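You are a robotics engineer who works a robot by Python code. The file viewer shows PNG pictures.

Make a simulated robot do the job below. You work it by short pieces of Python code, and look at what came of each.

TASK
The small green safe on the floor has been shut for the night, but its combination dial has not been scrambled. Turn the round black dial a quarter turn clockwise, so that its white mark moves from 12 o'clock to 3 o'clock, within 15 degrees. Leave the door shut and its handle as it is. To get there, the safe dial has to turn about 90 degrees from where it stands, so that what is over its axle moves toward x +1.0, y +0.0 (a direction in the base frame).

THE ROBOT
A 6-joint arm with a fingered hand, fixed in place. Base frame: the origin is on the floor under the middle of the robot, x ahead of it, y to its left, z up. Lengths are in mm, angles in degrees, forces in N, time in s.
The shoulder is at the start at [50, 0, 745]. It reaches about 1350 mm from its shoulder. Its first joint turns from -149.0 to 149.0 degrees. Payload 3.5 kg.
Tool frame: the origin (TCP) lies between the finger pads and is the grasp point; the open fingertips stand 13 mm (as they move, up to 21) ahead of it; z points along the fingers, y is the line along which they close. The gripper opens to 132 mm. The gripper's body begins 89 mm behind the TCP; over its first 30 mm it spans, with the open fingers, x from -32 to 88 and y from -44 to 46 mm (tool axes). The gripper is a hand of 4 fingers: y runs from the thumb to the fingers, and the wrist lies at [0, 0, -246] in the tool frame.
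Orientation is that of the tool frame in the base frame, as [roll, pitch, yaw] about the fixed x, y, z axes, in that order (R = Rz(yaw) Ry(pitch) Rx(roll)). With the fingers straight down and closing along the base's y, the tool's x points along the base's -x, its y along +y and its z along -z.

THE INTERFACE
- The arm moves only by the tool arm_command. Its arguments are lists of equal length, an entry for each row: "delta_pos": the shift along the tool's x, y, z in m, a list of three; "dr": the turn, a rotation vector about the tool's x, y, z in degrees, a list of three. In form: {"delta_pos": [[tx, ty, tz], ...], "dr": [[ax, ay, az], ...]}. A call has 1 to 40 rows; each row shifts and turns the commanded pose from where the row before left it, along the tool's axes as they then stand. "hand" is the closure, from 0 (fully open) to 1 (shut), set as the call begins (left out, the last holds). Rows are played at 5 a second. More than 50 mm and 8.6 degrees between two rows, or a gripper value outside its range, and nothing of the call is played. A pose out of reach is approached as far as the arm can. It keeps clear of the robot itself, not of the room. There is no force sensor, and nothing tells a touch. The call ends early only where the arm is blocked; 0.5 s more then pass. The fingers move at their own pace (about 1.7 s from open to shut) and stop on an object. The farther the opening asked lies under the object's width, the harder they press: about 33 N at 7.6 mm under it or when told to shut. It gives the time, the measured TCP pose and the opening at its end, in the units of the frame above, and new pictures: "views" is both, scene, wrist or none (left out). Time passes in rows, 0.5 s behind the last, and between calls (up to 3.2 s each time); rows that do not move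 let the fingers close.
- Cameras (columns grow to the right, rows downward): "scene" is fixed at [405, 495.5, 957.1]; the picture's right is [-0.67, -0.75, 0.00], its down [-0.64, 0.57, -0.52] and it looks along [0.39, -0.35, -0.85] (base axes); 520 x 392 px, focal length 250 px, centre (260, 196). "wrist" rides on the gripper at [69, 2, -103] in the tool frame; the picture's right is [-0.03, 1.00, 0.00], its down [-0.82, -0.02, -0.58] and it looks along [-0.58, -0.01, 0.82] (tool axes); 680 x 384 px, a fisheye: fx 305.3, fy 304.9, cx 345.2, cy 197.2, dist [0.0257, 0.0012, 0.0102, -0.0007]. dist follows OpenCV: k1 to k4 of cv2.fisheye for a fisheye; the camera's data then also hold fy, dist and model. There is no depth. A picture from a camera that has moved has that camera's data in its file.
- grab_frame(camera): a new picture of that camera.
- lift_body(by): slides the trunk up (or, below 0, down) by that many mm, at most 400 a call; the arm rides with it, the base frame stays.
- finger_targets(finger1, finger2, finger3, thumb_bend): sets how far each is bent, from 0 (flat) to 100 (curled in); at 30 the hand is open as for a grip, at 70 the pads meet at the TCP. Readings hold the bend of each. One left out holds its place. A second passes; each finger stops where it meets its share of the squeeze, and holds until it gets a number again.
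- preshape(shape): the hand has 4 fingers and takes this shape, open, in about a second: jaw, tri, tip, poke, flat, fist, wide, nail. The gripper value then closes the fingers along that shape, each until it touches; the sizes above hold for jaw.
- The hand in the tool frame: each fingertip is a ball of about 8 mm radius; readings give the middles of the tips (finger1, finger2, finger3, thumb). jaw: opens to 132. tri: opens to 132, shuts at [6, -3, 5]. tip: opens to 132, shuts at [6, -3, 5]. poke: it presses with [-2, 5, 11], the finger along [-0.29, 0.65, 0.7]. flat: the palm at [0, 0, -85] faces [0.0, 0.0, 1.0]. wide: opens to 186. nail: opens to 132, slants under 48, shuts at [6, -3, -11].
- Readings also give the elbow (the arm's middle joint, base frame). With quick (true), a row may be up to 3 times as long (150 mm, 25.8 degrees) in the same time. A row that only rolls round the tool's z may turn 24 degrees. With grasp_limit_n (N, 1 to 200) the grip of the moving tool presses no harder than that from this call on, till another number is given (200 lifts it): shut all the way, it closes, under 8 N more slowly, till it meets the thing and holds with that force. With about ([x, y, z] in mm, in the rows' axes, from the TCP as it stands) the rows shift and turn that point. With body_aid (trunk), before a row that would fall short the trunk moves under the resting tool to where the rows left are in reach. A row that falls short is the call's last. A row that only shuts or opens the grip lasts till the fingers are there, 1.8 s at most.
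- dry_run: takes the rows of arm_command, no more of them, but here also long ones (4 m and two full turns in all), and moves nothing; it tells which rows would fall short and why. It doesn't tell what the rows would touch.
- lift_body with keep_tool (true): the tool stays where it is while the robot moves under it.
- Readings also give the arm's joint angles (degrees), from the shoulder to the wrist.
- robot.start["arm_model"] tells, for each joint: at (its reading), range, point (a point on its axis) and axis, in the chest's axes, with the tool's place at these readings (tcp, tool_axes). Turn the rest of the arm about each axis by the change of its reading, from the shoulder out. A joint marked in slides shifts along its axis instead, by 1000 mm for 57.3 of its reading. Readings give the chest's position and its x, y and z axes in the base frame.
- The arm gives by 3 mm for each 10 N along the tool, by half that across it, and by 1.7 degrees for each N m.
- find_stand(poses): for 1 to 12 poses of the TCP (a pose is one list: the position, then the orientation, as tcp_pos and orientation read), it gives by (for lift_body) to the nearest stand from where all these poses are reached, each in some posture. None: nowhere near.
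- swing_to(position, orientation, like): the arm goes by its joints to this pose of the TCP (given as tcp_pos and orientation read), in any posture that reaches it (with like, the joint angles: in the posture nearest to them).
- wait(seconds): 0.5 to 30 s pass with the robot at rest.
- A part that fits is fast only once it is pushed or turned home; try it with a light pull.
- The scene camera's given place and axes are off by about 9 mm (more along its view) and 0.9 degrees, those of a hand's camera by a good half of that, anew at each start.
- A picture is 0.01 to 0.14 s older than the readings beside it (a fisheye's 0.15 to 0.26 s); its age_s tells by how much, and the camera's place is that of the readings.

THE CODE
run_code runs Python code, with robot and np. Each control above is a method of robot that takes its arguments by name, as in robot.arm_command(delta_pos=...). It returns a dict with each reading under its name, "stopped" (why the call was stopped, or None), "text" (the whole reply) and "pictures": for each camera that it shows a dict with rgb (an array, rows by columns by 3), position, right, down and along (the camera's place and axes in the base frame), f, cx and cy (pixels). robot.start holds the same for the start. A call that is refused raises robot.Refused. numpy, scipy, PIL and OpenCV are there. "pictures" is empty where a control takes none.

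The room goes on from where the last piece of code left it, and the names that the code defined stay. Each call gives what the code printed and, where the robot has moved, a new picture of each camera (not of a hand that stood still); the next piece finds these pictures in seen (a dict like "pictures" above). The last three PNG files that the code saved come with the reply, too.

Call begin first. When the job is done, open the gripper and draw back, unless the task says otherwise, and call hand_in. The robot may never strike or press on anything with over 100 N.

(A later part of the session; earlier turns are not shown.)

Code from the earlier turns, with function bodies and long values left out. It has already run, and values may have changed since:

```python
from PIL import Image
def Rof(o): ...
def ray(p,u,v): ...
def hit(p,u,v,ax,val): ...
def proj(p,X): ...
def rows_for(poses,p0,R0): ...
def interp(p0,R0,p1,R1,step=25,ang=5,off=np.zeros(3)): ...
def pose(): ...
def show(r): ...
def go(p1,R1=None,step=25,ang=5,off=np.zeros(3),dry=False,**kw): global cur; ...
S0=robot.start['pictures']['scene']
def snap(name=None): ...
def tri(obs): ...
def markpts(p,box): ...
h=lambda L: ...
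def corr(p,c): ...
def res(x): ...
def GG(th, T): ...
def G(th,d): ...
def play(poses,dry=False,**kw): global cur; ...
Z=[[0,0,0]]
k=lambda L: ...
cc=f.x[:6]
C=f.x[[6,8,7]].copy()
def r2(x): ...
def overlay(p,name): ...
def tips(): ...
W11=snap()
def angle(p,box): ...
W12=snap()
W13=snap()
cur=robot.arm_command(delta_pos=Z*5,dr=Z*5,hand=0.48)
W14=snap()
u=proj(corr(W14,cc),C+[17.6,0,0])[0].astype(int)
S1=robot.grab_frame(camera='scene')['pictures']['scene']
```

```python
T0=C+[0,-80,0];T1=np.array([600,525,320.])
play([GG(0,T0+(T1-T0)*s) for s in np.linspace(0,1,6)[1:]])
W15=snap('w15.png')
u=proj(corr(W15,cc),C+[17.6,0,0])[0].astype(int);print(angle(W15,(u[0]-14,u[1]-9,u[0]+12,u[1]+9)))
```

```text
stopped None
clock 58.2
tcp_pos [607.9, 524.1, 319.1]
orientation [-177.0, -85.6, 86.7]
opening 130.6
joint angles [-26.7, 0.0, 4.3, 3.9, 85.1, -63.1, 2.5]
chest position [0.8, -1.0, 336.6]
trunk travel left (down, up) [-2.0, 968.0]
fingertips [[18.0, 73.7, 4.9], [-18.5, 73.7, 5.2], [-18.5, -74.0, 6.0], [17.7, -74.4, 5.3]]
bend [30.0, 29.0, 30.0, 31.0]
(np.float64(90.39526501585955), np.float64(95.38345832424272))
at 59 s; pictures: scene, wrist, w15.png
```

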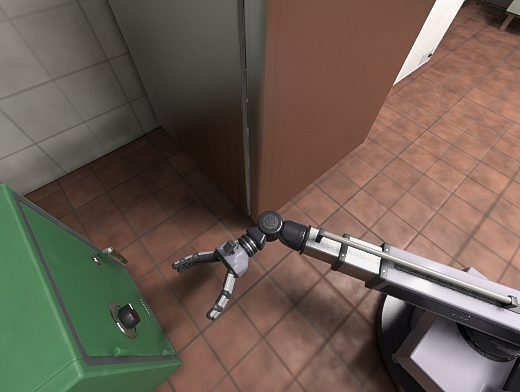

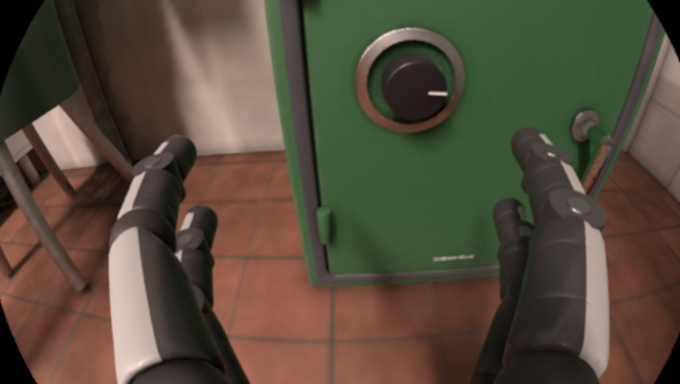

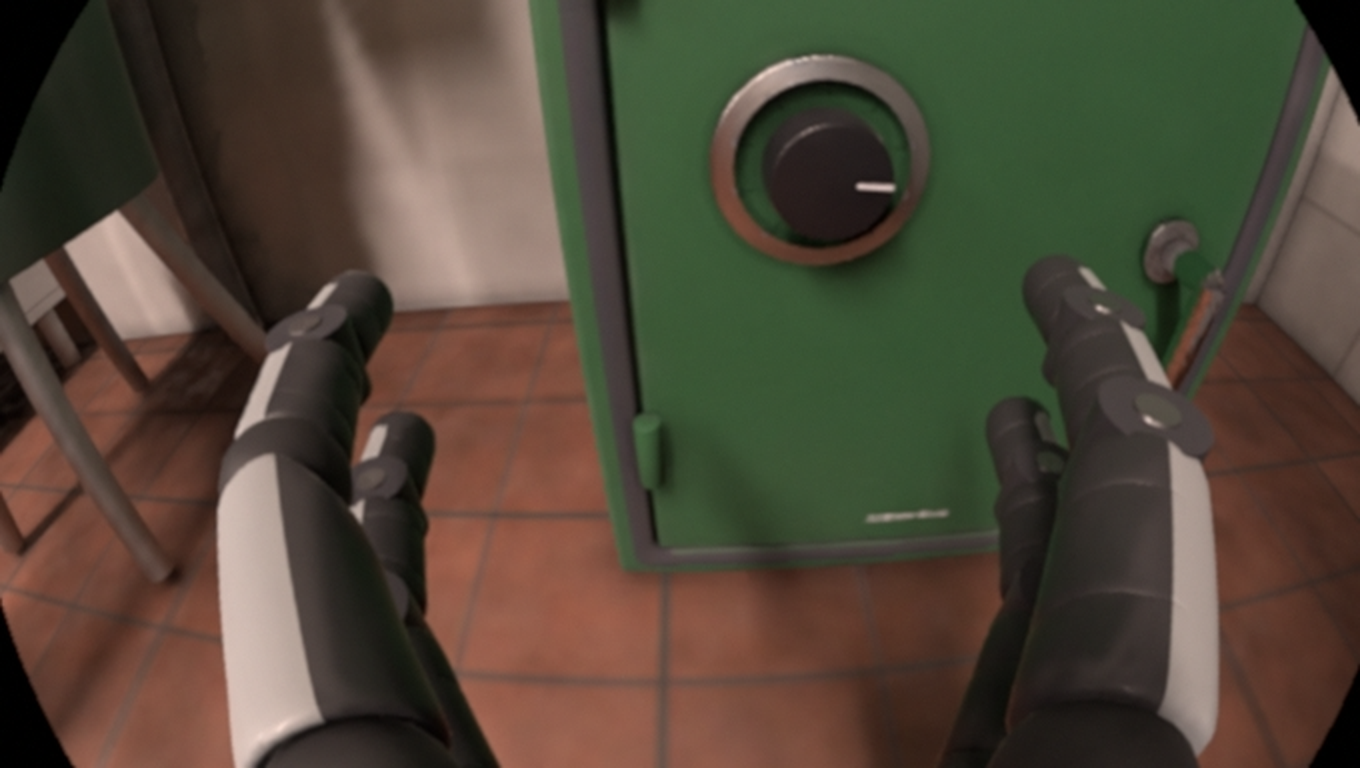

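Request:
hand_in()

```text
Handed in.
```

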